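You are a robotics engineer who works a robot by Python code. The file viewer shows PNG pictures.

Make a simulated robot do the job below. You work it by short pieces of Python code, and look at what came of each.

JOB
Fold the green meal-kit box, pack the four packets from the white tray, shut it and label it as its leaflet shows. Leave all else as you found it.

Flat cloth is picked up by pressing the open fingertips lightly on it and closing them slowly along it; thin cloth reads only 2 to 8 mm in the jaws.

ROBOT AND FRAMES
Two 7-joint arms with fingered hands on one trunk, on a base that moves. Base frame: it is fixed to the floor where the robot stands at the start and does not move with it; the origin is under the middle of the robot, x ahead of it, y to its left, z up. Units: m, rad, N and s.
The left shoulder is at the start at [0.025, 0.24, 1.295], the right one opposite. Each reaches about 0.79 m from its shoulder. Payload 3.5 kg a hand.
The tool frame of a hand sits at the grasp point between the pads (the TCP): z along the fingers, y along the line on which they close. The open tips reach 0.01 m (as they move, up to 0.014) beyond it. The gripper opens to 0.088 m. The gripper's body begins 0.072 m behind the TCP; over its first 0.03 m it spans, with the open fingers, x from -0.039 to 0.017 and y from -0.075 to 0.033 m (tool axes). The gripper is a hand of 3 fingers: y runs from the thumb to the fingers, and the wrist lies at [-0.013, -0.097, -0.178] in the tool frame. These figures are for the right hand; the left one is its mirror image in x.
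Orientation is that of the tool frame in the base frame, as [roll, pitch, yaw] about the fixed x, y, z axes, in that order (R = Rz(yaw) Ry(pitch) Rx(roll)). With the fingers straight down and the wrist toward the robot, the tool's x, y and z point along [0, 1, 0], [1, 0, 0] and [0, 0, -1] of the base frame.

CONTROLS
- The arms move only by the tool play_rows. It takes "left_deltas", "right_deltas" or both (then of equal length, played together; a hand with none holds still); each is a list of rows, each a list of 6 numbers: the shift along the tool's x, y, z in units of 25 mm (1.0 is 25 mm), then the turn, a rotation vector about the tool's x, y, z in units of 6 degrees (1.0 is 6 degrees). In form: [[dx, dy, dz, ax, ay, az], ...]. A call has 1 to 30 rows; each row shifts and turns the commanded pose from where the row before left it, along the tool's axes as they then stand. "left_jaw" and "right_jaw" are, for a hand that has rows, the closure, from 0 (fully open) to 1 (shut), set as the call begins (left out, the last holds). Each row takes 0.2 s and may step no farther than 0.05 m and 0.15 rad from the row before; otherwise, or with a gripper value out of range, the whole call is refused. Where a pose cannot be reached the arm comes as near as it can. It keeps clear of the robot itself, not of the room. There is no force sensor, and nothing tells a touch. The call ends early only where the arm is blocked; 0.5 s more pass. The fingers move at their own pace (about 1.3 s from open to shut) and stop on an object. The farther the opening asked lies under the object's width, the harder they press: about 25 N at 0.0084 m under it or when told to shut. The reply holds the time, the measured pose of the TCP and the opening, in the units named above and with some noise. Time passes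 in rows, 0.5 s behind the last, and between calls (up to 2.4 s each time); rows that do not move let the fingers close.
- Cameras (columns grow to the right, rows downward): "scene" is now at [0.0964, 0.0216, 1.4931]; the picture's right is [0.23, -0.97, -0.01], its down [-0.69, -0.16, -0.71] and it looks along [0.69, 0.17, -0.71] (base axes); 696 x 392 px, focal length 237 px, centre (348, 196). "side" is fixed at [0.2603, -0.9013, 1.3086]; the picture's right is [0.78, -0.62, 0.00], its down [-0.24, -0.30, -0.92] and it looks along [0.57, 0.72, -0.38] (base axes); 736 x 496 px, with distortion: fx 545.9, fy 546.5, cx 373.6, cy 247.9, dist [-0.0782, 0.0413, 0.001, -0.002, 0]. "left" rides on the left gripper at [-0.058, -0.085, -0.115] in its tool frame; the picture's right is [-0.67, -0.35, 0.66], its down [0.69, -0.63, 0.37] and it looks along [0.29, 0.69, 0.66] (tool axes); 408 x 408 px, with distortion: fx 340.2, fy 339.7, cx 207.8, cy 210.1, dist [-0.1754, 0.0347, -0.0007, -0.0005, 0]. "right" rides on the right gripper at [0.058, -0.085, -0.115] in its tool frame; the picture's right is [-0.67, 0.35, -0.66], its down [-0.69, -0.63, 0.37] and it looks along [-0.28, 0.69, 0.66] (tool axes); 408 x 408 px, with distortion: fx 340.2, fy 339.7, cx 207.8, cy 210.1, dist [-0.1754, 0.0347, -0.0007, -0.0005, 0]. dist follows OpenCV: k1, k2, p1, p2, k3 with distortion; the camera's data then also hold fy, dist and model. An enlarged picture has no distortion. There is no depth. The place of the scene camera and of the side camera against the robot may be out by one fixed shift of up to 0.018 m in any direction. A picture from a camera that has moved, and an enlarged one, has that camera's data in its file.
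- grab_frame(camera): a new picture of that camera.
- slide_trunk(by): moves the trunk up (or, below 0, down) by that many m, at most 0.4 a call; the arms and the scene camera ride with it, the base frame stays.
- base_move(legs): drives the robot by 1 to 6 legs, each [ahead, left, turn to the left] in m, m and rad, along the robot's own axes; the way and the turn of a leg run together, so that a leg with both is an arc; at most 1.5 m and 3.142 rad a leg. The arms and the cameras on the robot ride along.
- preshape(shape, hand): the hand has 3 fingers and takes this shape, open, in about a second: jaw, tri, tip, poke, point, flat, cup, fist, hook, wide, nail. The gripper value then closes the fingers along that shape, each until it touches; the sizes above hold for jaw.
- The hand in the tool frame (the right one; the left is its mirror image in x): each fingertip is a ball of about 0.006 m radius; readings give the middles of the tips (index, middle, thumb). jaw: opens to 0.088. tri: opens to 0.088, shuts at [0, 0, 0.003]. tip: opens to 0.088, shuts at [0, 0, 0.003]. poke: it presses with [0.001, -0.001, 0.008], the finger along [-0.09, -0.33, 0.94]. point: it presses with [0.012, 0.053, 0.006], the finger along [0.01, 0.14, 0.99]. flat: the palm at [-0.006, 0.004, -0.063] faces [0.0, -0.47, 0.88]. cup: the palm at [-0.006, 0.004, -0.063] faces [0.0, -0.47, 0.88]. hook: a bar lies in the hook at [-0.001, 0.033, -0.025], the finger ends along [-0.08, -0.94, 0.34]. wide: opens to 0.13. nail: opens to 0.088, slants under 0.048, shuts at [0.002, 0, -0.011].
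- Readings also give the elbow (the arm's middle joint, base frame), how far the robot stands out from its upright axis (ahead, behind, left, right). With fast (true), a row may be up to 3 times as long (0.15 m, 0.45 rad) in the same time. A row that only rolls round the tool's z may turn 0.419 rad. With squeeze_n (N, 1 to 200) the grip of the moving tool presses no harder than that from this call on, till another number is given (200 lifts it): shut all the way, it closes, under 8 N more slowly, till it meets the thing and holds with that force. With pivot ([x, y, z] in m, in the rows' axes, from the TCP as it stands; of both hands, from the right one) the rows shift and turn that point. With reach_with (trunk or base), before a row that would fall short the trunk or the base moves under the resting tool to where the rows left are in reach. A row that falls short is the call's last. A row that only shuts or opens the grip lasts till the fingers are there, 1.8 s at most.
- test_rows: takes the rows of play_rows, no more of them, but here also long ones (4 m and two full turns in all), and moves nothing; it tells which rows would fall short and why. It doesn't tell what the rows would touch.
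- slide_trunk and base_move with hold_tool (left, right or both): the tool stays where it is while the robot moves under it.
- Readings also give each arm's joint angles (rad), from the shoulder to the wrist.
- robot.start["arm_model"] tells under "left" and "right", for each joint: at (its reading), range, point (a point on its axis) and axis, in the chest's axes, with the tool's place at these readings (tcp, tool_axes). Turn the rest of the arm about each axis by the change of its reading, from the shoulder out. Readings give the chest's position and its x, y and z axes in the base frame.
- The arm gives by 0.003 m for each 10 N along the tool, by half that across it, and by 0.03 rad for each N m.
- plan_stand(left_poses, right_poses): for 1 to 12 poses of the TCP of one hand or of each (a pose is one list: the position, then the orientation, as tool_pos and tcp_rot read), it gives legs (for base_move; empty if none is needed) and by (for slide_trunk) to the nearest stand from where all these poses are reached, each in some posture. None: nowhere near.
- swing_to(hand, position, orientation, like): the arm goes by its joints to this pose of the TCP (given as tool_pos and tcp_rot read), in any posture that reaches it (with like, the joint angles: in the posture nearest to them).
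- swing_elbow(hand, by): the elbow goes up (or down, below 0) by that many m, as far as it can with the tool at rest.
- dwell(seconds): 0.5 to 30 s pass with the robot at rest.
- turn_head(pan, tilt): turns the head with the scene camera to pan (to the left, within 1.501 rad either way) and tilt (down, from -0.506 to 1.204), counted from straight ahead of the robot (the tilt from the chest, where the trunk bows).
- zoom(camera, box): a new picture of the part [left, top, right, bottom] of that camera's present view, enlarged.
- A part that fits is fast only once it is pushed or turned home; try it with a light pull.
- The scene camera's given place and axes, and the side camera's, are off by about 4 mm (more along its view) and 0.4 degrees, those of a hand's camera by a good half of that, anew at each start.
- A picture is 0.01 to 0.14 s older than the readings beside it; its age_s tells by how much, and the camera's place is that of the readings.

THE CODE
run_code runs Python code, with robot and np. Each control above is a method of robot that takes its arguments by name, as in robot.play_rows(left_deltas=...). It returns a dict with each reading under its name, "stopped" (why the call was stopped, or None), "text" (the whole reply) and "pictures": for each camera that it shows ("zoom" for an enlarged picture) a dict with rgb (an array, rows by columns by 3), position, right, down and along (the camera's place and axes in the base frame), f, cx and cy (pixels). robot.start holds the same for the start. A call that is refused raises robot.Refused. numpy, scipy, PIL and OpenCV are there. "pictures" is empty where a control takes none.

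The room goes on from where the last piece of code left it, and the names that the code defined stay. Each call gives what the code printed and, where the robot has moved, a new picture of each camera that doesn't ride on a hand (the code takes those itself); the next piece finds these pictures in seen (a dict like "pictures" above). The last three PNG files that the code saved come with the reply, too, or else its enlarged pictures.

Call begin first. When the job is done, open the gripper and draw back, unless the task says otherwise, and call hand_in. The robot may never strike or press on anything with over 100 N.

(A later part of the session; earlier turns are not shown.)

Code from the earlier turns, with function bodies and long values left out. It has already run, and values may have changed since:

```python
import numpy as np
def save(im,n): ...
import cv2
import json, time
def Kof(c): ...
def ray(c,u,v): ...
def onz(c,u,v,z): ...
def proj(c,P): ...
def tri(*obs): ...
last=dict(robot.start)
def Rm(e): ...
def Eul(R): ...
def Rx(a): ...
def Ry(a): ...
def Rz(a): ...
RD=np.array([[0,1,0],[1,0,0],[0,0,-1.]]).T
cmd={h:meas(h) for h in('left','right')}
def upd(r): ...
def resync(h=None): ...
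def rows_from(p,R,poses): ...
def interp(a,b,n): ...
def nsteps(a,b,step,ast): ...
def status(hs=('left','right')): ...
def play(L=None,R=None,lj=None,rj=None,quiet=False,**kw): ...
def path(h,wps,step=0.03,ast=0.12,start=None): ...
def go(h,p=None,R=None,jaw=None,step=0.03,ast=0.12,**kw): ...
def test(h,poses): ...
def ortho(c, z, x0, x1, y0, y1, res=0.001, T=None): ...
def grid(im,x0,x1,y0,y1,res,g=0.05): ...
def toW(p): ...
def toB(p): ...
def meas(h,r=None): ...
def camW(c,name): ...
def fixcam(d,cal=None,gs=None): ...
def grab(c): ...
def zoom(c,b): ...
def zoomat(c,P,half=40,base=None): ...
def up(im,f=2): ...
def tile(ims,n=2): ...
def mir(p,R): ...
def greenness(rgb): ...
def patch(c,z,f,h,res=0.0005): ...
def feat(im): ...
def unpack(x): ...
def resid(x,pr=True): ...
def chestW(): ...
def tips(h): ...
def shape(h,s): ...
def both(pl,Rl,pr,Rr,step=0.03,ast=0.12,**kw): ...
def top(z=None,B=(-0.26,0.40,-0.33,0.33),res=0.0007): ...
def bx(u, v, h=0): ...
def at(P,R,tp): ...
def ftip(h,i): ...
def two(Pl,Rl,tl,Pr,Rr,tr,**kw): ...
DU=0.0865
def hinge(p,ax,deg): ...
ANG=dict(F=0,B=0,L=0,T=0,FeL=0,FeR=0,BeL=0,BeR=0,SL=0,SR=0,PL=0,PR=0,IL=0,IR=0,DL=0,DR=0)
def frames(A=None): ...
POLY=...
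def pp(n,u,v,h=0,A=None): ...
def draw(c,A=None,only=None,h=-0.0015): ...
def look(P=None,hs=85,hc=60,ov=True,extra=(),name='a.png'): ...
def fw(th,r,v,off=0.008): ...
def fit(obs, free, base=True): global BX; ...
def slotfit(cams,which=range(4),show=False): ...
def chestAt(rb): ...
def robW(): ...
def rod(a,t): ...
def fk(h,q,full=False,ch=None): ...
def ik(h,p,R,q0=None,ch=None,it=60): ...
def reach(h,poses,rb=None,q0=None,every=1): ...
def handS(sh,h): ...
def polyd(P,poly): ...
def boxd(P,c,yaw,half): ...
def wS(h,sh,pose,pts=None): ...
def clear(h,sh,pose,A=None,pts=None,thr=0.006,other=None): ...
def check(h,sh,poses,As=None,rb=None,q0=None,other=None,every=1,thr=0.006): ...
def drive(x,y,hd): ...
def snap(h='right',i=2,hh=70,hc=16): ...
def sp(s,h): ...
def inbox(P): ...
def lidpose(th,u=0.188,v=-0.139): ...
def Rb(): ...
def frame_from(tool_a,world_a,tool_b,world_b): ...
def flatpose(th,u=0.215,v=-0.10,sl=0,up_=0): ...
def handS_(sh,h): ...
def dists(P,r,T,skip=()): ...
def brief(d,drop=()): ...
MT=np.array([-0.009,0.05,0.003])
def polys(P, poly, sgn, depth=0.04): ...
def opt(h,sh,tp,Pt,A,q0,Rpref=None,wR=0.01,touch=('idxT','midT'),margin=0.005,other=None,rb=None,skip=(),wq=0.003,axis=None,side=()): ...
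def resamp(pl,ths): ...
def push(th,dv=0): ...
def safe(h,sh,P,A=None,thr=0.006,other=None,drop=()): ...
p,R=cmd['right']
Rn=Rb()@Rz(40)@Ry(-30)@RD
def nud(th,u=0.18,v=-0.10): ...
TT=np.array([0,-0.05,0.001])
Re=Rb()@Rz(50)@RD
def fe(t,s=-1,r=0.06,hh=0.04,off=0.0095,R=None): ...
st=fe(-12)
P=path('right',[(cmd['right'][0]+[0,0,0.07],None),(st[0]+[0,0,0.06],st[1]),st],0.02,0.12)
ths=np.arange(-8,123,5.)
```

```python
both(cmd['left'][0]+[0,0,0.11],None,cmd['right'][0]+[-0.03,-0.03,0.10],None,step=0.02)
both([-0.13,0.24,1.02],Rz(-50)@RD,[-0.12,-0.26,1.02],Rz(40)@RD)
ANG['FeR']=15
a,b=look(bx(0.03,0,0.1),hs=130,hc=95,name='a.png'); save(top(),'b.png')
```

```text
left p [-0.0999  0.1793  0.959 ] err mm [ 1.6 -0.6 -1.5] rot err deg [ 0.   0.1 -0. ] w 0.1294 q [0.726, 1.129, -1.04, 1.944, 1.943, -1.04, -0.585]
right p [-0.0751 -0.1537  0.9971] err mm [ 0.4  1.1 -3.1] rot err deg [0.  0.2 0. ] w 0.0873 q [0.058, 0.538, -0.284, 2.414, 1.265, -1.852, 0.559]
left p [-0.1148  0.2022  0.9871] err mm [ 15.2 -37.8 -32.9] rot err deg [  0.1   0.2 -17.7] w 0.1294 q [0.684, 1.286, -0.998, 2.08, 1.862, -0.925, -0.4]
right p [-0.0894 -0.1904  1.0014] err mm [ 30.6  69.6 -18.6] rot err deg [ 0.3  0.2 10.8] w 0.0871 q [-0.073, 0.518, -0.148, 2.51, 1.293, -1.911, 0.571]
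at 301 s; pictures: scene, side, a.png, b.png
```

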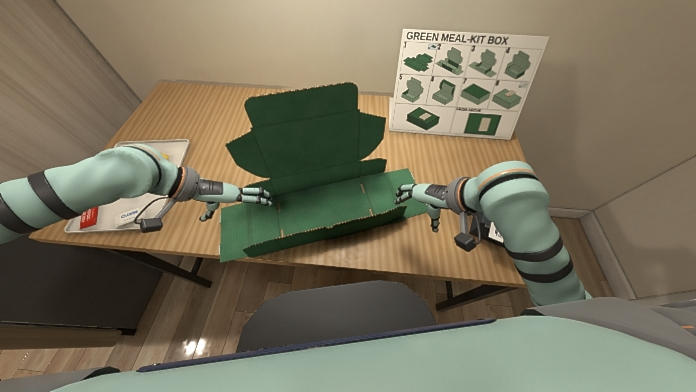

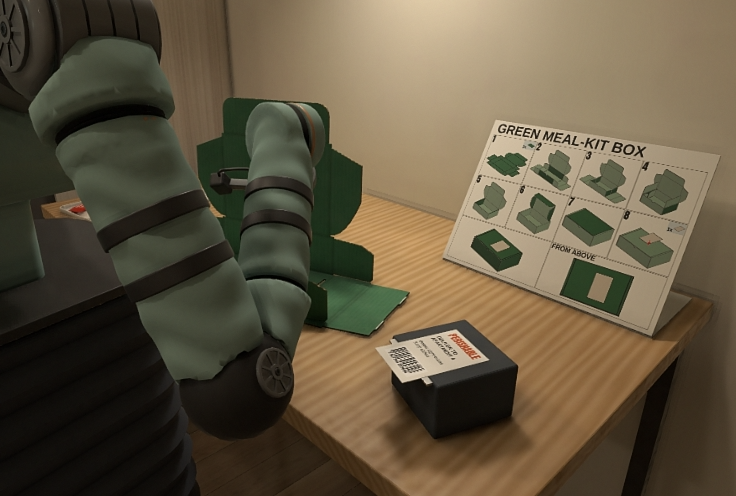

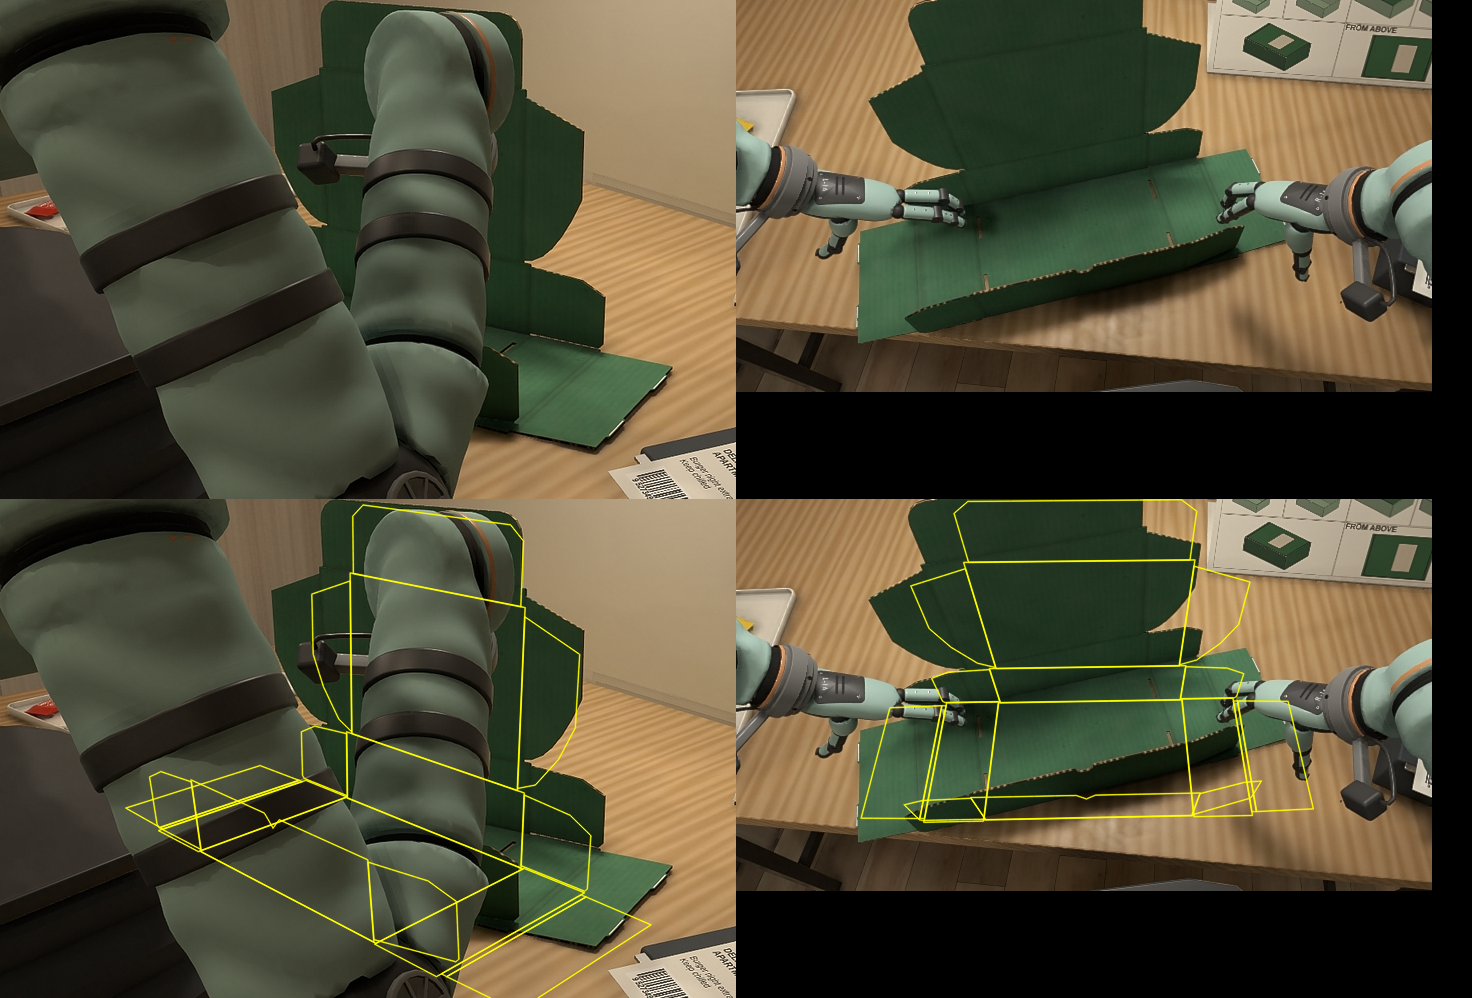

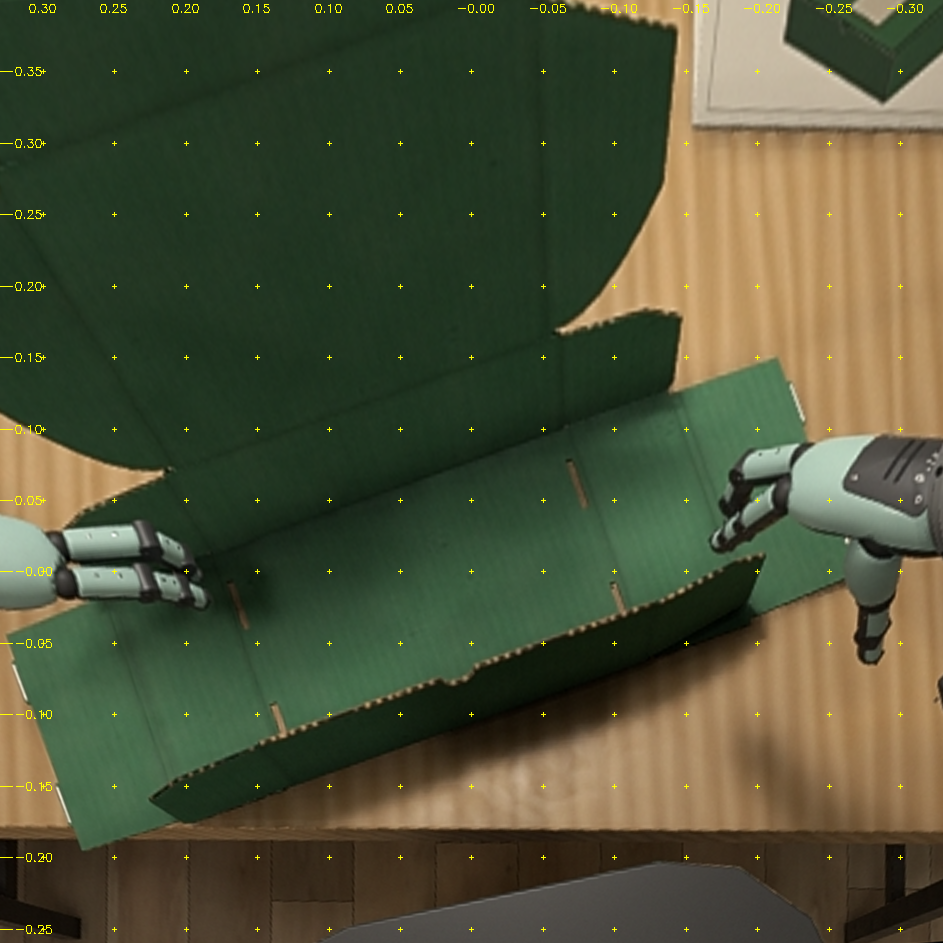

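```python
print(last['text'][:600])
_play=play
def play(L=None,R=None,**kw):
    r=_play(L=L,R=R,**kw)
    for h,x in(('left',L),('right',R)):
        if x and (np.linalg.norm(meas(h)[0]-cmd[h][0])>0.016 or 'short' in r['text']):
            print(r['text'][:400]); resync(h); raise RuntimeError('fell short')
    return r
resync()
BX=np.array([-0.024,0.0285,19.8]); slotfit([b],which=(1,3))
fit([(b,'0',0.0455,-0.1262,0,1153-736,189),(b,'0',0.0455,0.1262,0,980-736,228),(b,'IL',-0.081,0.2865,0,859-736,342),(b,'IR',0.081,-0.2865,0,1246-736,150),(b,'F',-0.161,0.011,-0.0015,1073-736,271),(b,'FeR',-0.143,-0.211,-0.0015,1243-736,228)],['F','FeR'])
shape('left','jaw')
Rg=Rb()@RD; G=bx(-0.088,0.0,0.05)
P=path('left',[(G+[0,0,0.08],Rg)],0.025); safe('left',0.45,P+[(G,Rg)],thr=0.01,other=('right','jaw0',cmd['right']))
```

```text
t: 300.8
left_tool_pos: [0.5447, 0.1178, 0.9871]
left_tcp_rot: [-3.138, 0.001, 0.488]
left_width: 0.1294
left_shape: wide
left_fingertips: [[-0.0051, 0.0712, -0.0131], [0.0095, 0.0717, -0.0108], [-0.0004, -0.0705, -0.0133]]
left_joint angles: [0.684, 1.286, -0.998, 2.08, 1.862, -0.925, -0.4]
left_elbow: [0.269, 0.3509, 1.2376]
right_tool_pos: [0.6089, -0.2703, 1.0014]
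right_tcp_rot: [3.141, -0.006, 2.557]
right_width: 0.0871
right_shape: jaw
right_fingertips: [[0.0049, 0.05, 0.0022], [-0.009, 0.0498, 0.0026], [-0.001, -0.0494, 0.0008]]
right_joint angles: [-0.073, 0.518, -0.148, 2.51, 1.293, -
2 slots
BX [-0.0243  0.0295 19.4595] {} res mm [ 0. -0. -0.  0.]
BX [-0.0241  0.0289 19.2247] {'F': 90.9, 'FeR': 10.4} res mm [-0.2  1.3 -1.1 -2.  -2.2  0.7  0.   0.3  2.4 -0.5  1.3 -0.9]
at 302 s; pictures: scene, side
```

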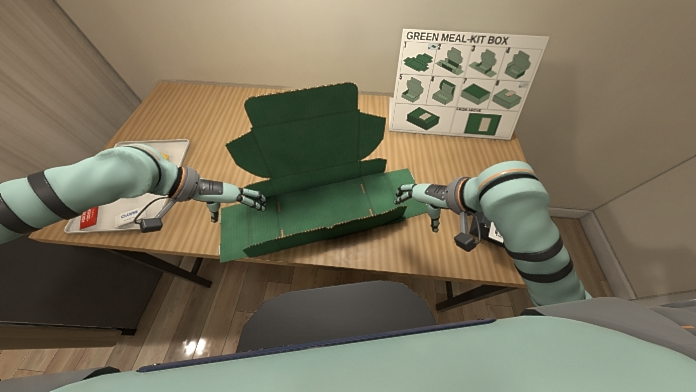

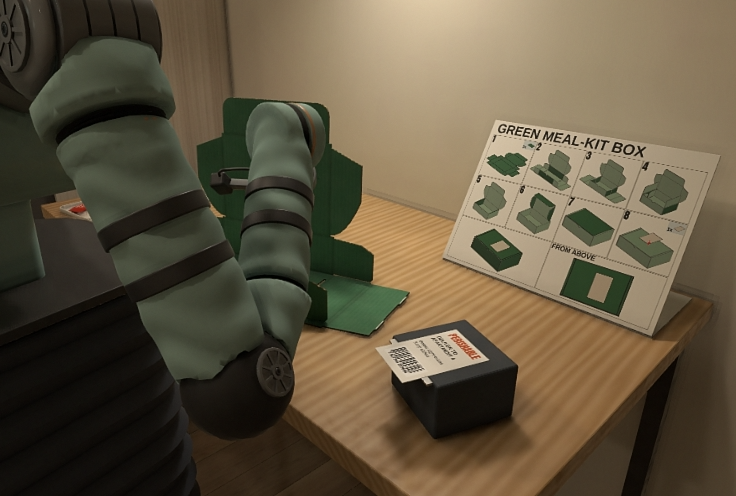

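```python
print(last['text'][-900:][:0])
play(L=P,lj=0.45); go('left',G,step=0.015); go('left',jaw=0.8,squeeze_n=20); go('left',jaw=1.0)
B1=BX.copy(); B2=np.array([-0.015,0.03,3.0]); L=[]
for t in np.linspace(0,1,13)[1:]:
    BX=B1+(B2-B1)*t; L.append((bx(-0.088,0,0.051),Rb()@RD))
play(L=L)
go('left',jaw=0.45); go('left',cmd['left'][0]+[0,0,0.06]); shape('left','jaw'); go('left',jaw=0,quiet=True)
a,b=look(bx(0.03,0,0.1),hs=130,hc=95,name='a.png')
```

```text
left p [-0.1044  0.002   0.9865] err mm [ 2.7  2.  -5. ] rot err deg [ 0.1 -0.3  0.3] w 0.0486 q [0.471, 0.161, -1.012, 2.152, 0.986, -2.719, 2.353]
left p [-0.1058  0.0031  0.9081] err mm [ 1.3  3.2 -3.4] rot err deg [ 0.2 -0.3  0.3] w 0.0486 q [0.581, 0.311, -1.262, 1.995, 0.782, -2.272, 2.356]
left p [-0.106   0.0035  0.9085] err mm [ 1.2  3.6 -3. ] rot err deg [ 0.1 -0.3  0.3] w 0.0165 q [0.581, 0.312, -1.26, 1.997, 0.784, -2.272, 2.354]
left p [-0.106   0.0035  0.9084] err mm [ 1.2  3.6 -3.1] rot err deg [ 0.1 -0.3  0.3] w 0.0 q [0.581, 0.312, -1.26, 1.997, 0.784, -2.271, 2.354]
left p [-0.1023  0.0277  0.9109] err mm [ 0.6  2.3 -1.6] rot err deg [ 0.  -0.3  0.2] w 0.0 q [0.728, 0.527, -1.368, 2.098, 0.731, -1.892, 2.082]
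left p [-0.1024  0.0276  0.9109] err mm [ 0.5  2.2 -1.6] rot err deg [-0.1 -0.2  0.1] w 0.0472 q [0.73, 0.529, -1.368, 2.098, 0.731, -1.888, 2.08]
left p [-0.1018  0.028   0.973 ] err mm [1.1 2.6 0.5] rot err deg [-0.1 -0.2  0.1] w 0.0473 q [0.773, 0.536, -1.246, 2.241, 0.965, -2.122, 2.149]
at 317 s; pictures: scene, side, a.png
```

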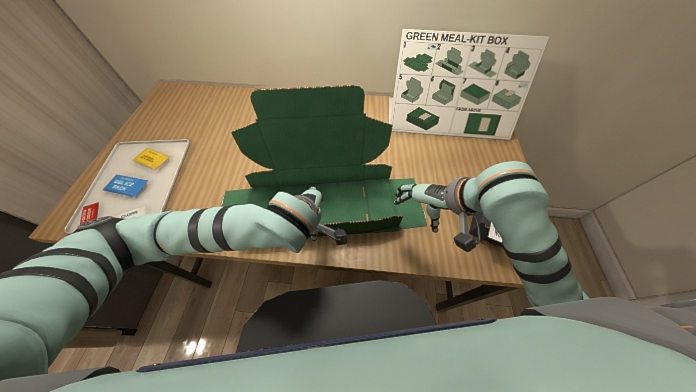

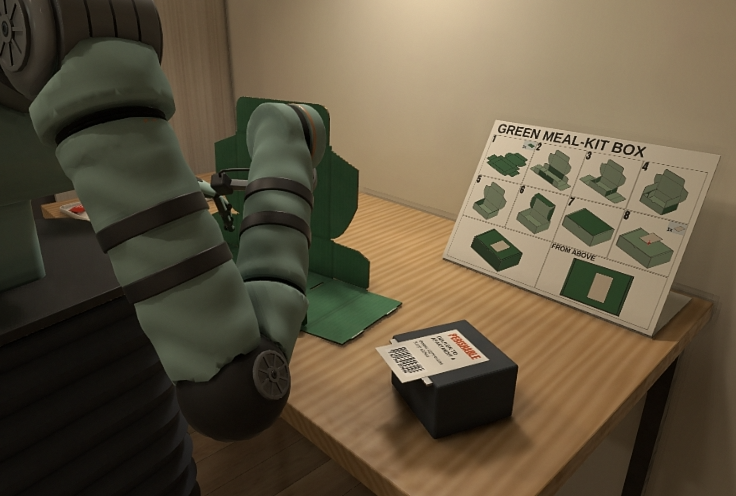

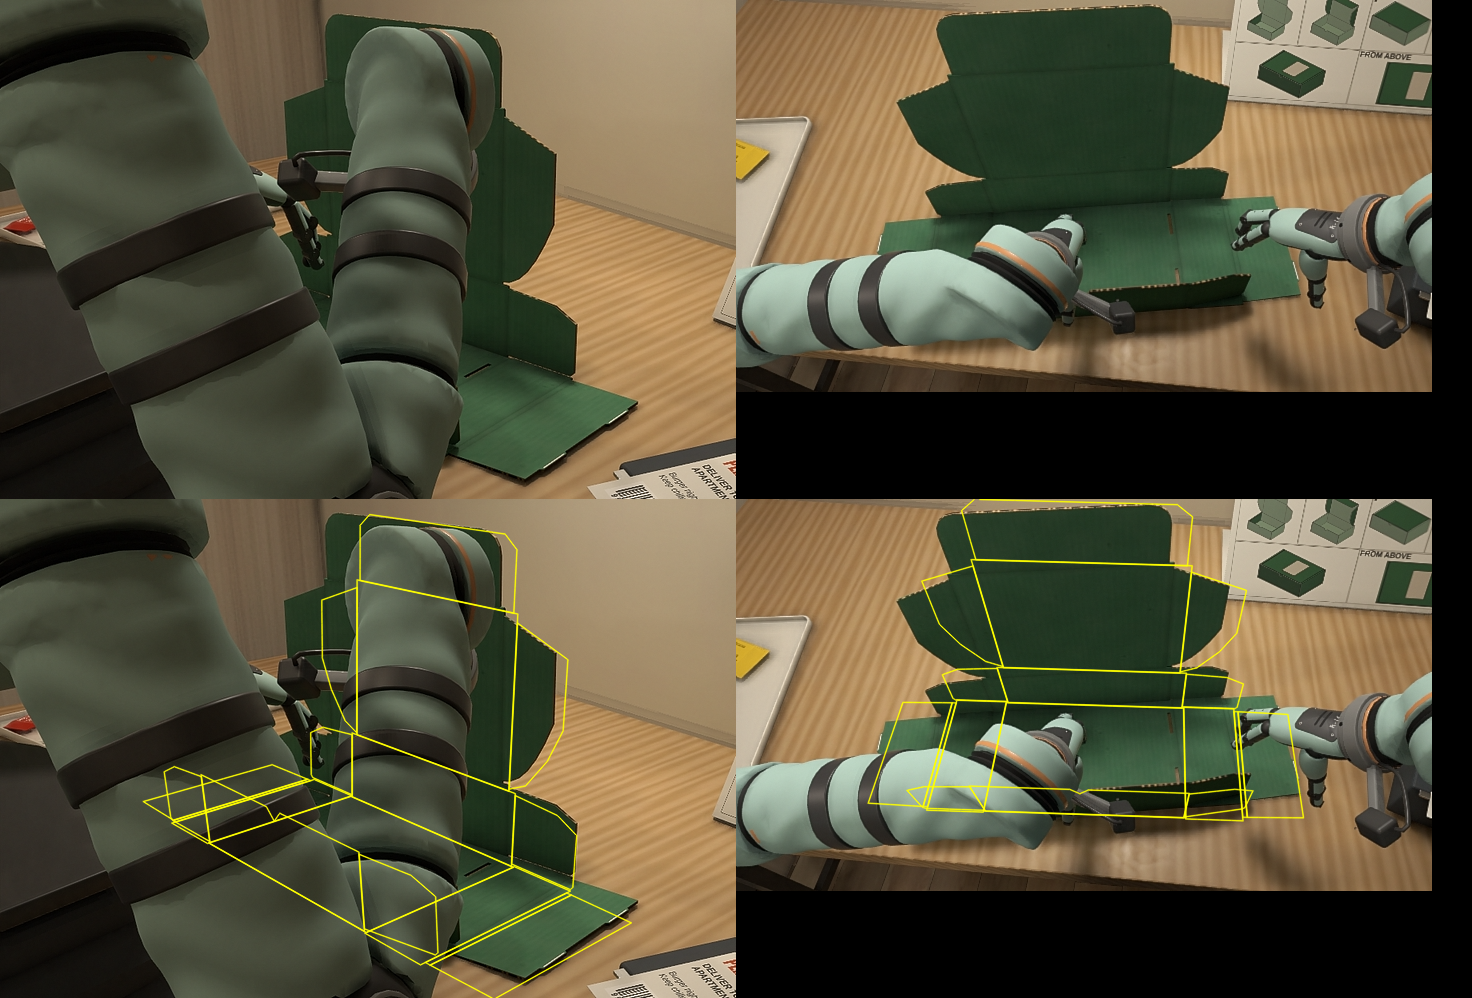

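```python
from scipy.optimize import minimize
def classes(c):
    a=cv2.GaussianBlur(c['rgb'].astype(np.float32),(0,0),0.8); R,G,B_=a[...,0]+2,a[...,1]+2,a[...,2]+2
    k=1.28 if c['name']=='side' else 1.42
    return ((G/R>k)&(G>14)).astype(np.float32),((R/G>1.1)&(R>50)).astype(np.float32)
PA={n:np.array([[u,v,-0.001,1] for u,v in pl]) for n,pl in POLY.items()}
def sil(c,A=None):
    T=frames(A); m=np.zeros(c['rgb'].shape[:2],np.uint8)
    for n,P in PA.items():
        uv=proj(c,(P@T[n].T)[:,:3]); cv2.fillPoly(m,[np.round((uv-0.5)*16).astype(np.int32)],255,cv2.LINE_AA,4)
    return m.astype(np.float32)/255
def autofit(cams,free=(),rng=1.0):
    global BX
    cl=[classes(c) for c in cams]; x0=np.r_[BX[0]*1000,BX[1]*1000,BX[2]*3,[ANG[k] for k in free]]
    def f(x):
        global BX
        BX=np.array([x[0]/1000,x[1]/1000,x[2]/3]); A={k:x[3+i] for i,k in enumerate(free)}; s=0
        for c,(g,w) in zip(cams,cl):
            m=sil(c,A); s+=(m*w).sum()+((1-m)*g).sum()
        return s+0.02*np.sum((x-x0)**2)
    x=x0
    for st in(8*rng,2):
        r=minimize(f,x,method='Nelder-Mead',options=dict(initial_simplex=np.vstack([x,x+st*np.eye(len(x))]),xatol=0.15,fatol=2,maxfev=500)); x=r.x
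    s=f(x)
    for i,k in enumerate(free): ANG[k]=round(float(x[3+i]),1)
    print('BX',BX,{k:ANG[k] for k in free},int(s))
t0=time.time(); autofit([a,b],['B']); print(time.time()-t0); slotfit([b],which=(1,))
save(tile([draw(a),draw(b)]),'a.png')
hold=(bx(-0.005,0.045,0.0045),Rb()@Rz(-65)@RD)
Re=Rb()@Rz(50)@RD
ths=np.arange(-5,126,10.)
safe('right','jaw0',[fe(t) for t in ths],[{'FeR':max(t,0)} for t in ths],drop=('thb',),other=('left','jaw0',hold),thr=0.015)
print(brief(clear('left','jaw0',hold,thr=0.015)))
```

```text
BX [-0.0169  0.0384  9.324 ] {'B': 87.2} 5625
1.023411750793457
0 slots
  12 [ 0.3  0.2 -0.5  1.8  0.9 -1.5  0.2]  idx2-other:11 idxT-other:8
  13 [ 0.3  0.2 -0.5  1.8  0.9 -1.5  0.2]  idx2-other:2 idxT-other:-2 mid2-other:8 midT-other:7
idx2-0:8 idxT-0:-4 mid2-0:6 midT-0:-5 thb2-0:10 thbT-0:-3 idx2-table:11 idxT-table:-1 mid2-table:9 midT-table:-2 thb2-table:13 thbT-table:0
at 317 s; pictures: a.png
```

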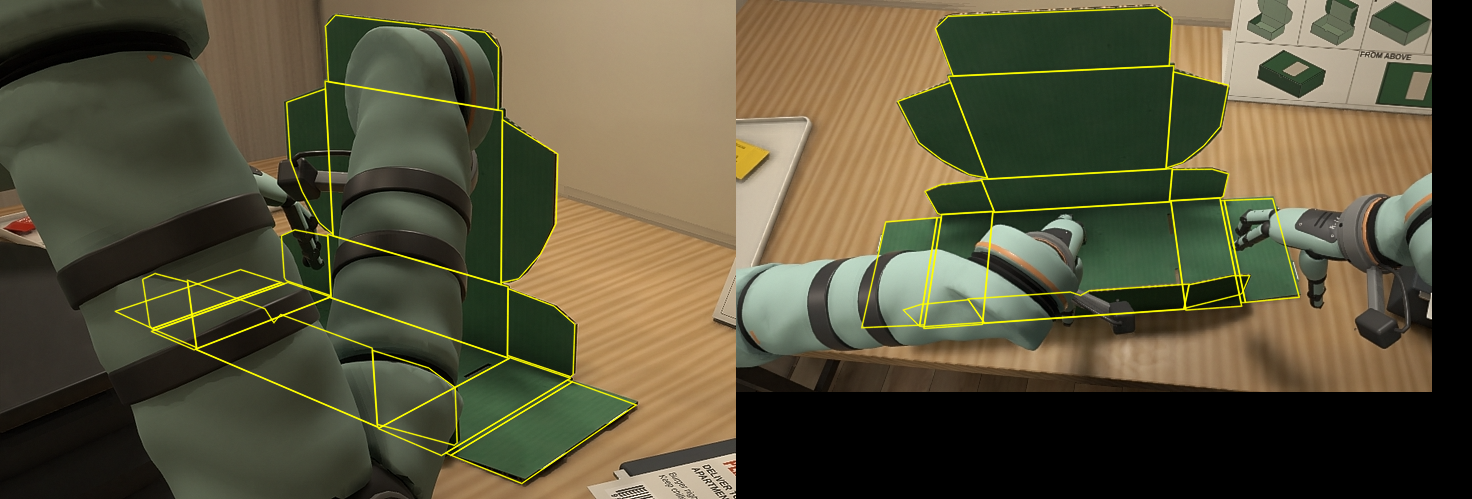

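```python
def press(h,u,v,yaw,depth=0.006,tilt=2.0):
    R=Rb()@Rz(yaw)@Ry(-tilt)@RD
    go(h,bx(u,v,0.10),R,step=0.025,jaw=0,quiet=True); go(h,bx(u,v,0.02),step=0.02,quiet=True); go(h,bx(u,v,0.0095-depth),step=0.004)
    print(np.array(last[h+'_fingertips']),tips(h)[:,2])
press('left',-0.01,0.055,-72)
def fe(t,s=-1,r=0.062,hh=0.042,off=0.0095): 
    n='Fe'+('L' if s>0 else 'R'); R=Rb()@Rz(-s*np.interp(t,[40,125],[45,28]))@RD
    return at(pp(n,-DU-hh,s*(0.13+r),-off,{n:t}),R,TT)
st=fe(-3)
P=path('right',[(st[0]+[0,0,0.07],st[1]),st],0.02,0.12)
ths=np.arange(0,126,5.)
safe('right','jaw0',P,thr=0.004); safe('right','jaw0',[fe(t) for t in ths],[{'FeR':max(t,0)} for t in ths],drop=('thb',),other=('left','jaw0',cmd['left']),thr=0.01)
play(R=P); play(R=[fe(t) for t in np.arange(0,46,4)])
ANG['FeR']=45; a,b=look(bx(-0.03,-0.1,0.04),hs=100,hc=60,name='a.png',extra=('left','right'))
```

```text
left p [-0.0322  0.0901  0.8701] err mm [ 3.5 -0.9  5.1] rot err deg [-0.1 -0.4  0.5] w 0.0816 q [1.038, 0.796, -1.595, 1.639, 1.484, -0.433, -0.176]
[[-0.0046  0.0476  0.0027]
 [ 0.0084  0.0484  0.0037]
 [ 0.001  -0.0506  0.0007]] [0.8693 0.8684 0.8674]
  20 [ 0.2  0.2 -0.4  1.8  0.7 -1.5  0.5]  mid2-B:10 midT-B:10
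  21 [ 0.2  0.2 -0.4  1.8  0.7 -1.5  0.5]  mid2-B:9 midT-B:9 mid2-L:10
  22 [ 0.2  0.2 -0.4  1.8  0.6 -1.5  0.5]  mid2-B:9 midT-B:9 mid2-L:10
  23 [ 0.2  0.1 -0.5  1.8  0.6 -1.5  0.5]  mid2-B:10 midT-B:10
right p [-0.0519 -0.1254  0.9059] err mm [0.6 0.3 2.7] rot err deg [-0.1 -0.   0.1] w 0.0871 q [-0.007, 0.354, -0.36, 2.121, 0.942, -1.564, 0.244]
right p [-0.0047 -0.1114  0.9082] err mm [ 1.2 -4.4  5.8] rot err deg [ 0.1 -0.2 -0.1] w 0.0875 q [0.129, 0.316, -0.337, 1.965, 0.956, -1.552, 0.23]
at 332 s; pictures: scene, side, a.png
```

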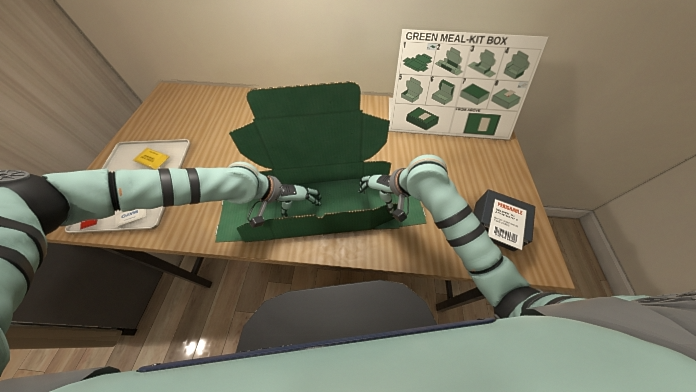

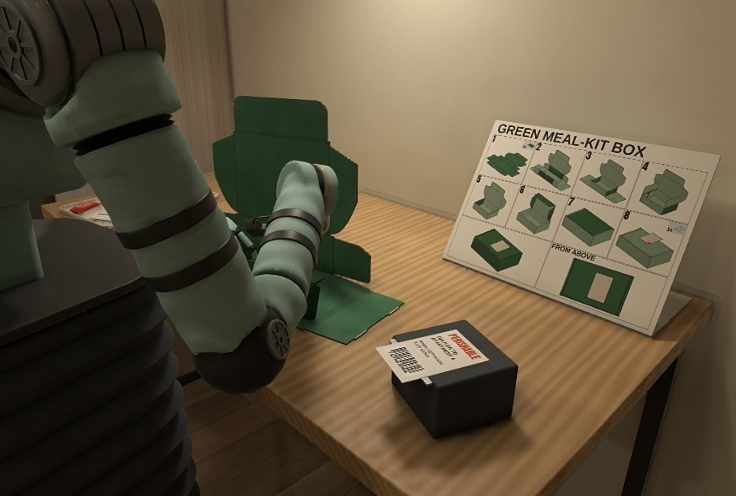

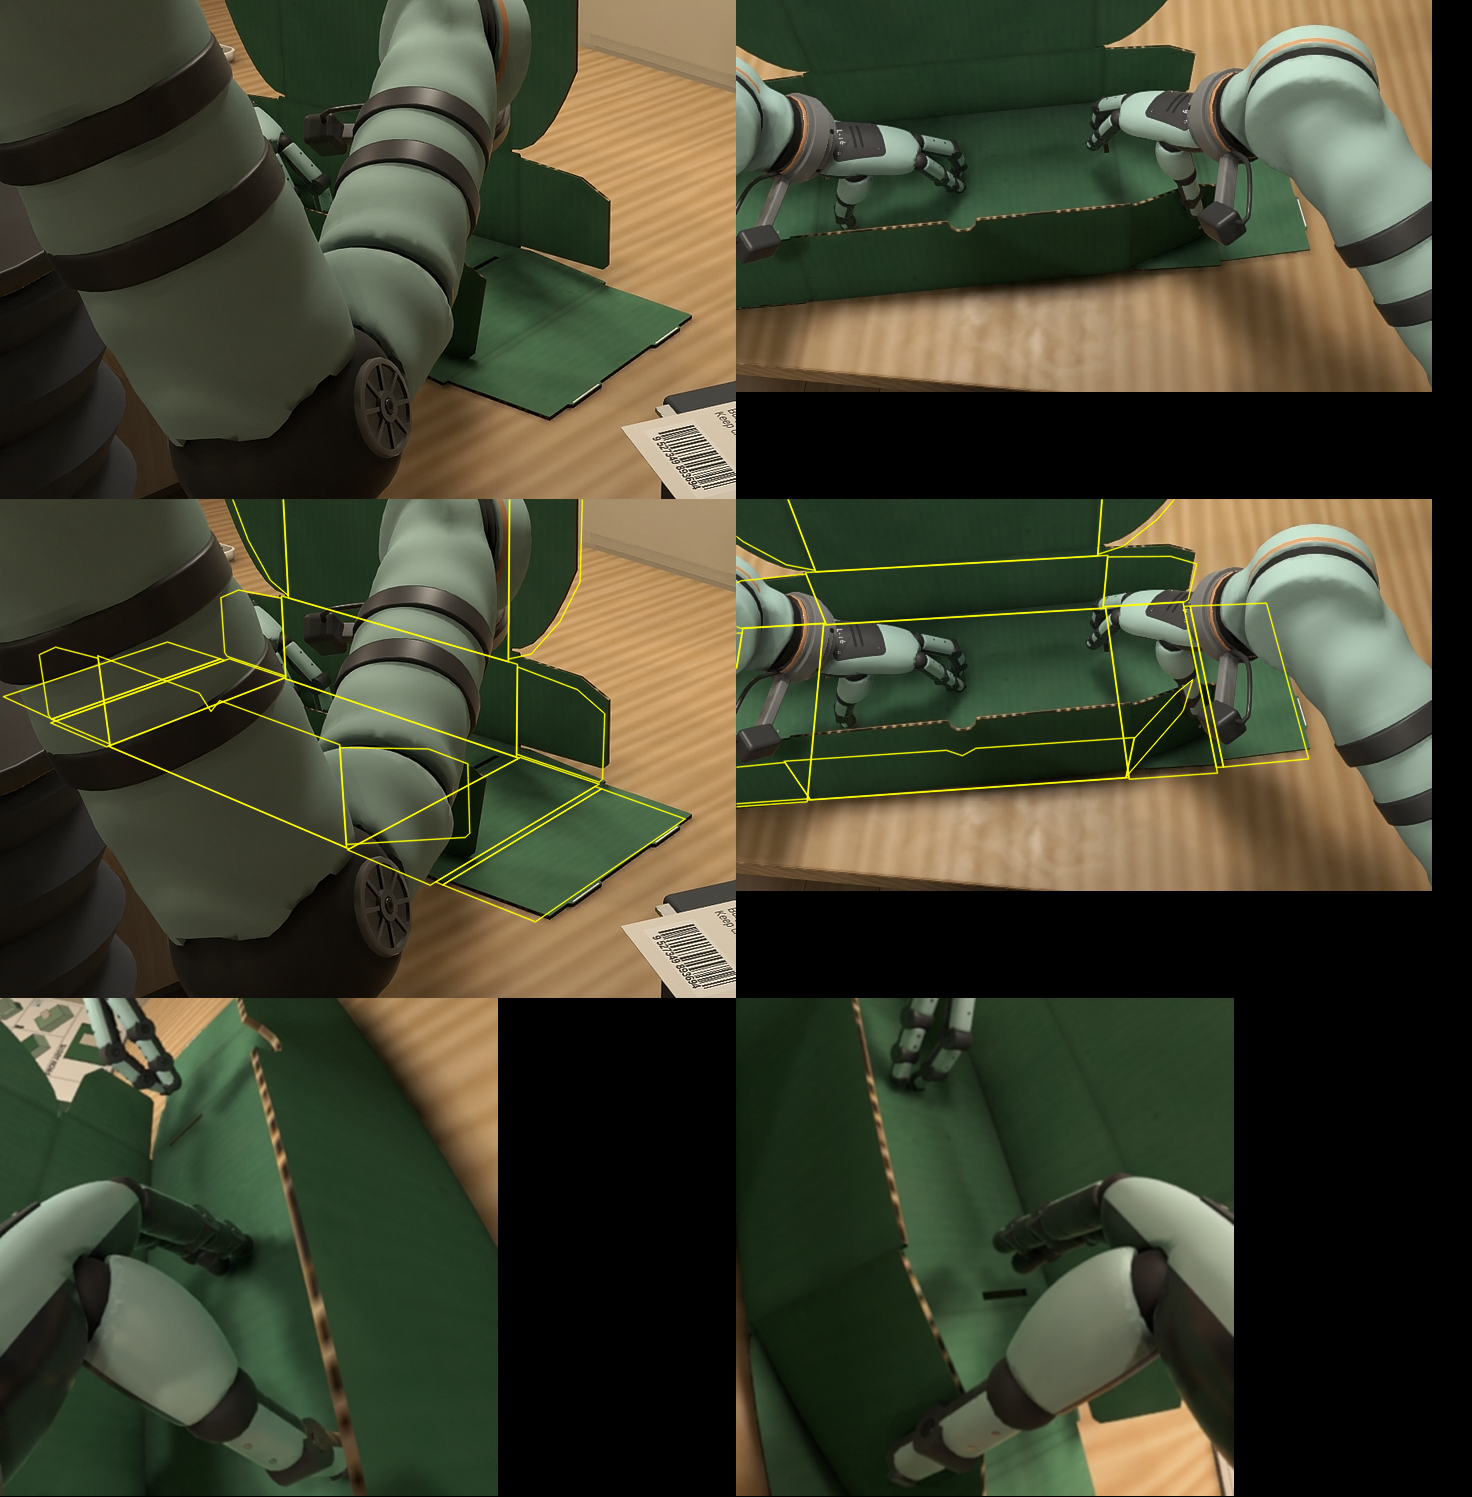

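```python
play(R=[fe(t) for t in np.arange(40,-11,-8)])
ANG['FeR']=15; ANG['F']=95
a,b=look(bx(0.0,-0.05,0.08),hs=120,hc=85); autofit([a,b],['B','F']); save(tile([a['rgb'],b['rgb'],draw(a),draw(b)]),'a.png')
def fe(t,s=-1,r=0.064,hh=0.016,off=0.0095): 
    n='Fe'+('L' if s>0 else 'R'); R=Rb()@Rz(-s*np.interp(t,[0,70,125],[25,50,50]))@Ry(-22)@RD
    return at(pp(n,-DU-hh,s*(0.13+r),-off,{n:t,'F':90}),R,TT)
safe('right','jaw0',[fe(t) for t in ths[::2]],[{'FeR':max(t,0),'F':90} for t in ths[::2]],drop=('thbT',),other=('left','jaw0',cmd['left']),thr=0.006)
```

```text
right p [-0.0577 -0.1257  0.908 ] err mm [ 0.3 -0.4  4.7] rot err deg [-0.1 -0.1 -0. ] w 0.0875 q [-0.026, 0.342, -0.363, 2.142, 0.927, -1.574, 0.248]
BX [-0.0141  0.0372 10.5611] {'B': 87.6, 'F': 94.8} 5745
  0 [-0.3  0.3 -0.3  2.1  0.5 -0.8  0.1]  thb1-FeR:-1 thb2-FeR:-1
  1 [-0.2  0.3 -0.3  2.1  0.6 -0.8  0. ]  thb1-FeR:-1 thb2-FeR:-1
  2 [-0.2  0.4 -0.3  2.   0.7 -0.8 -0. ]  thb1-FeR:-1 thb2-FeR:-1
  3 [-0.1  0.4 -0.3  2.   0.8 -0.8 -0.1]  thb1-FeR:-1 thb2-FeR:-1
  4 [-0.1  0.4 -0.4  1.9  0.9 -0.8 -0.1]  thb1-FeR:-1 thb2-FeR:-1
  5 [-0.   0.4 -0.4  1.9  1.  -0.8 -0.2]  thb1-FeR:-2 thb2-FeR:-1
  6 [ 0.   0.5 -0.4  1.9  1.  -0.8 -0.2]  thb1-FeR:-2 thb2-FeR:-1
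  7 [ 0.1  0.5 -0.4  1.8  1.1 -0.8 -0.3]  thb1-FeR:-2 thb2-FeR:-1
  8 [ 0.1  0.4 -0.4  1.8  1.1 -0.8 -0.3]  thb1-FeR:-3 thb2-FeR:-1
  9 [ 0.1  0.4 -0.5  1.8  1.  -0.8 -0.3]  thb1-FeR:-3 thb2-FeR:-1
  10 [ 0.1  0.4 -0.5  1.8  1.  -0.8 -0.2]  thb1-FeR:-4 thb2-FeR:-2
  11 [ 0.1  0.4 -0.5  1.8  1.  -0.8 -0.2]  thb1-FeR:-4 thb2-FeR:-2
  12 [ 0.1  0.3 -0.5  1.8  0.9 -0.9 -0.2]  thb1-FeR:-5 thb2-FeR:-3
at 337 s; pictures: scene, side, a.png
```

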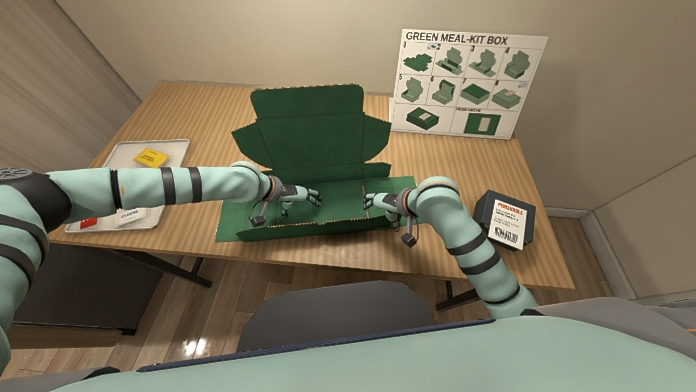

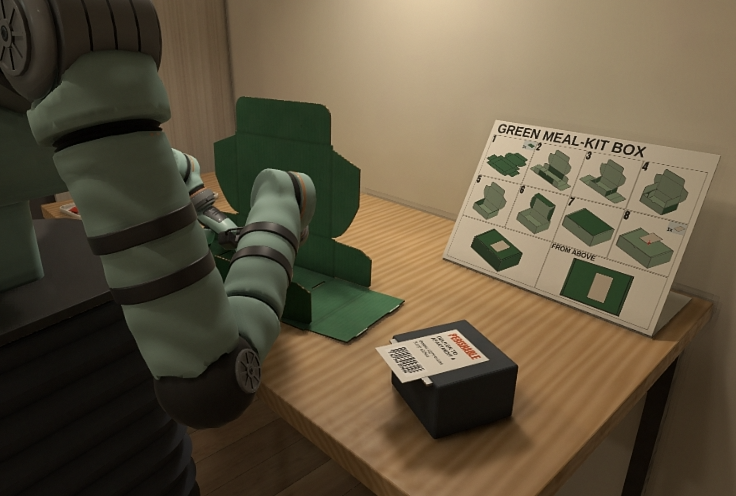

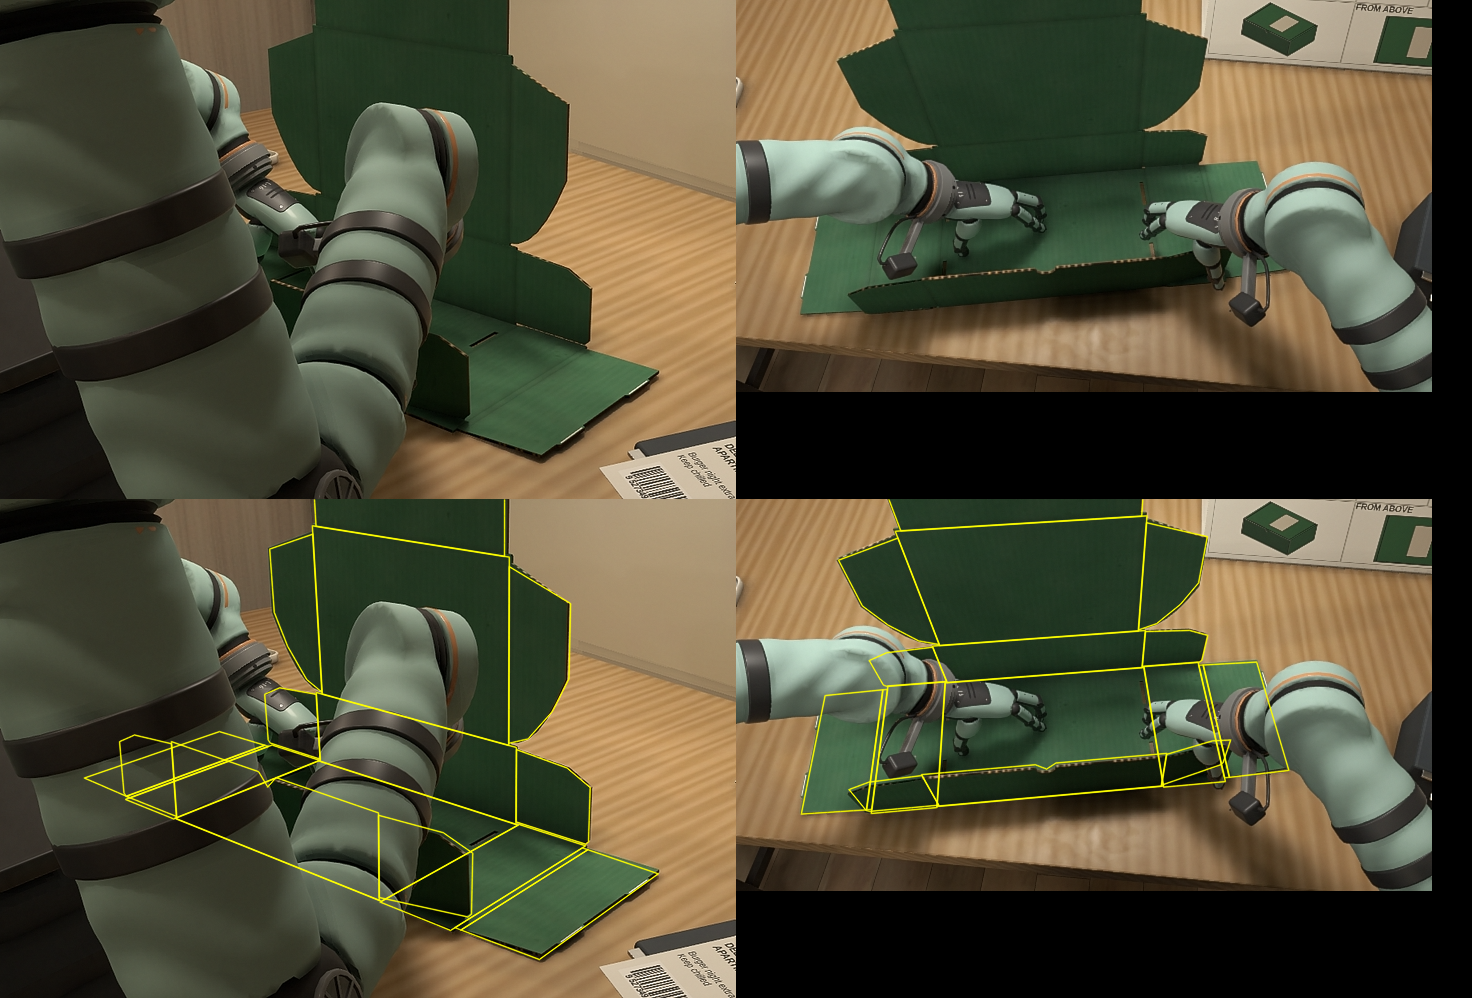

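```python
def trim(h,k=0.8):
    e=meas(h)[0]-cmd[h][0]; cmd[h]=(cmd[h][0]+k*e,cmd[h][1])
trim('right',1.0)
def fe(t,s=-1,r=0.064,hh=0.016,off=0.0095): 
    n='Fe'+('L' if s>0 else 'R'); R=Rb()@Rz(-s*np.interp(t,[0,70,125],[30,55,55]))@Ry(-31)@RD
    return at(pp(n,-DU-hh,s*(0.13+r),-off,{n:t,'F':90}),R,TT)
P=path('right',[fe(-12)],0.01,0.1)
safe('right','jaw0',P,thr=0.003)
safe('right','jaw0',[fe(t) for t in ths[::3]],[{'FeR':max(t,0),'F':90} for t in ths[::3]],drop=('thbT',),other=('left','jaw0',cmd['left']),thr=0.003)
play(R=P); play(R=[fe(t) for t in np.arange(-8,61,4)])
ANG['FeR']=60; ANG['F']=92; a,b=look(bx(-0.03,-0.1,0.04),hs=100,hc=60,name='a.png')
```

```text
0 [-0.3  0.4 -0.3  2.1  0.7 -0.5 -0.2]  thb2-FeR:1
  1 [-0.2  0.5 -0.3  2.   0.9 -0.5 -0.3]  thb2-FeR:1
  2 [-0.1  0.5 -0.4  1.9  1.  -0.5 -0.4]  thb2-FeR:2
  3 [-0.   0.6 -0.4  1.9  1.2 -0.5 -0.5]  thb2-FeR:2
  4 [ 0.1  0.6 -0.5  1.8  1.4 -0.5 -0.6]  thb2-FeR:2
  5 [ 0.1  0.6 -0.5  1.8  1.4 -0.6 -0.7]  thb2-FeR:1
  6 [ 0.1  0.6 -0.6  1.8  1.4 -0.6 -0.6]  thb1-FeR:3 thb2-FeR:1
  7 [ 0.1  0.5 -0.6  1.8  1.3 -0.6 -0.6]  thb1-FeR:1 thb2-FeR:1
  8 [ 0.1  0.5 -0.6  1.8  1.2 -0.6 -0.5]  thb1-FeR:-2 thb2-FeR:0
right p [-0.0519 -0.1416  0.9028] err mm [0.8 1.1 0.2] rot err deg [-0.1 -0.1 -0.1] w 0.0874 q [-0.375, 0.349, -0.316, 2.1, 0.689, -0.529, -0.243]
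right p [ 0.0048 -0.0983  0.8998] err mm [ 2.5 -0.3 -2.8] rot err deg [-0.1 -0.3 -0.2] w 0.0793 q [0.12, 0.719, -0.641, 1.836, 1.251, -0.37, -0.489]
at 346 s; pictures: scene, side, a.png
```

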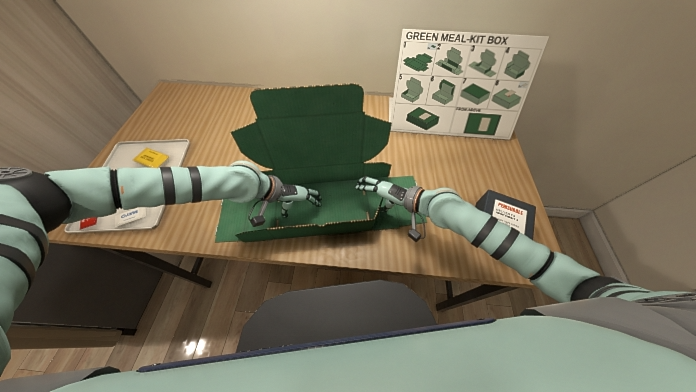

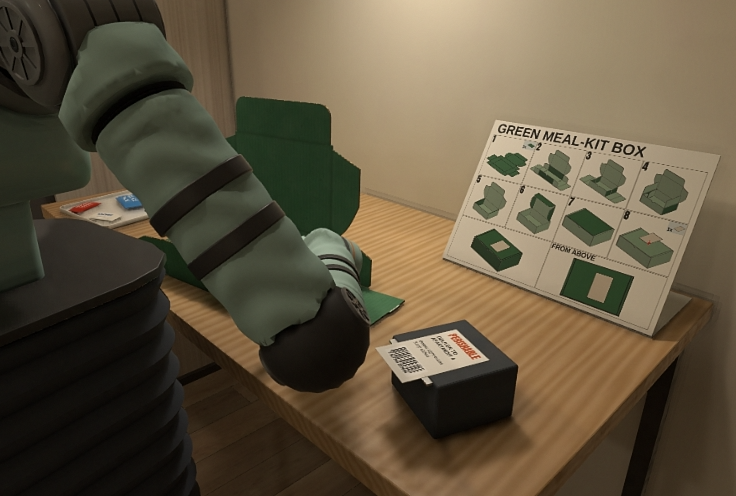

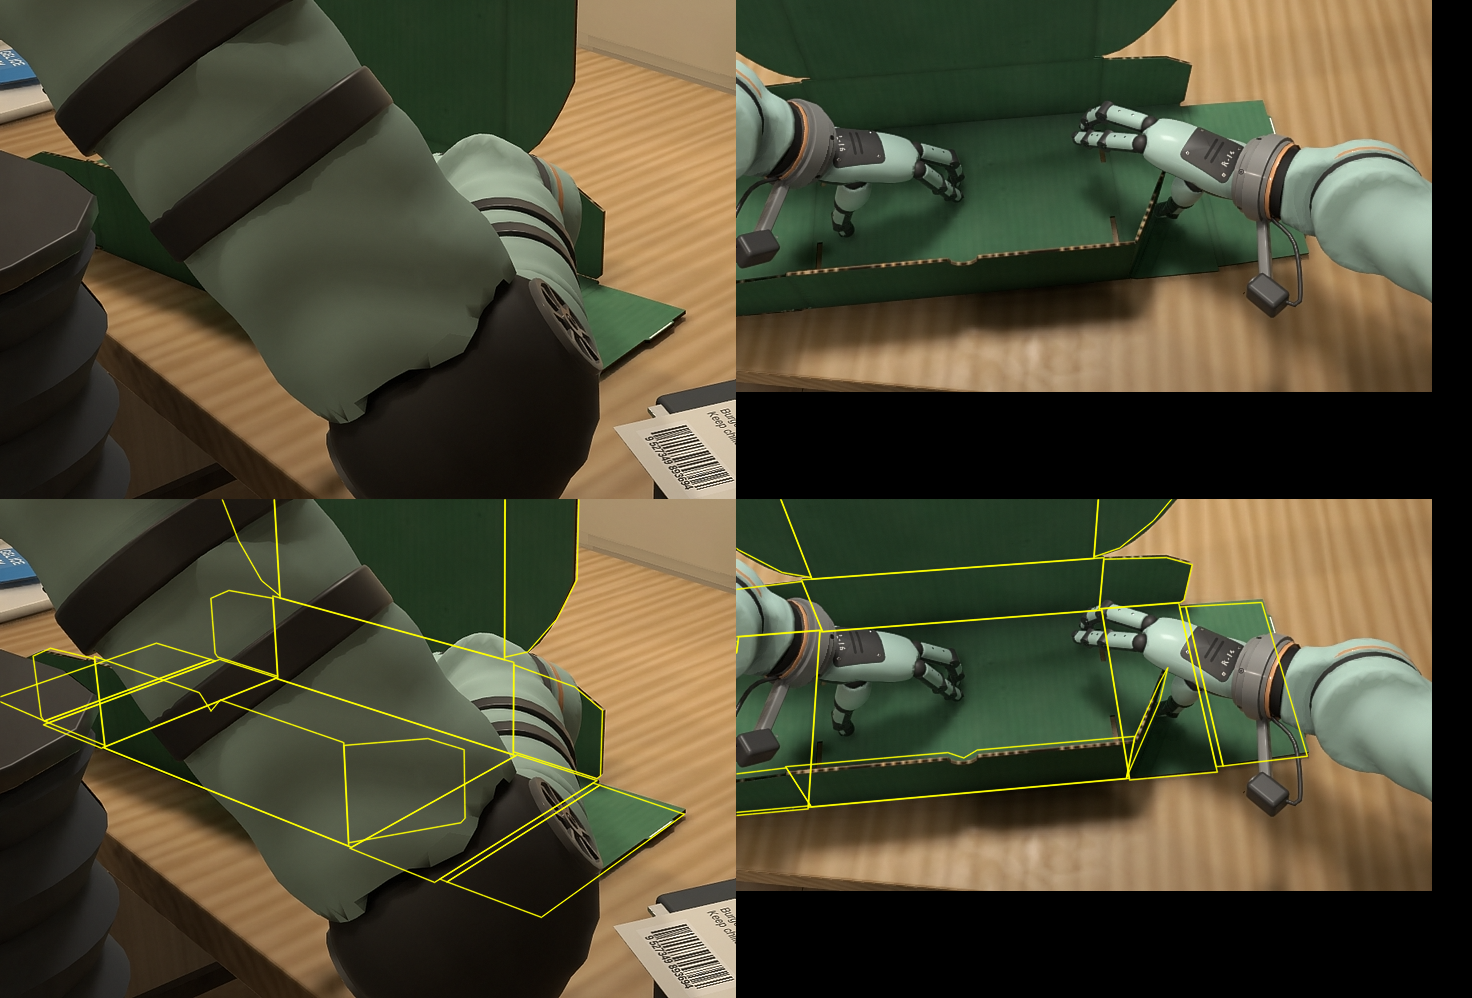

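```python
print(toW(last['right_elbow']))
play(R=[fe(t) for t in np.arange(64,123,4)])
ANG['FeR']=122; ANG['F']=89; a,b=look(bx(-0.03,-0.1,0.04),hs=100,hc=45); i1=[b['rgb'],draw(b)]
play(R=[fe(t) for t in np.arange(114,49,-8)])
ANG['FeR']=80; a,b=look(bx(-0.03,-0.1,0.04),hs=100,hc=45); save(tile(i1+[b['rgb'],draw(b)]),'a.png')
```

```text
[-0.2567 -0.4666  1.0601]
right p [-0.0027 -0.0331  0.9009] err mm [ 1.3 -0.7 -1.7] rot err deg [-0.1 -0.1 -0.3] w 0.0792 q [0.197, 0.555, -0.679, 1.777, 1.115, -0.469, -0.384]
right p [ 0.0013 -0.1099  0.901 ] err mm [ 2.6 -1.  -1.6] rot err deg [-0.1  0.  -0.3] w 0.0814 q [0.052, 0.696, -0.579, 1.873, 1.136, -0.389, -0.389]
at 356 s; pictures: scene, side, a.png
```

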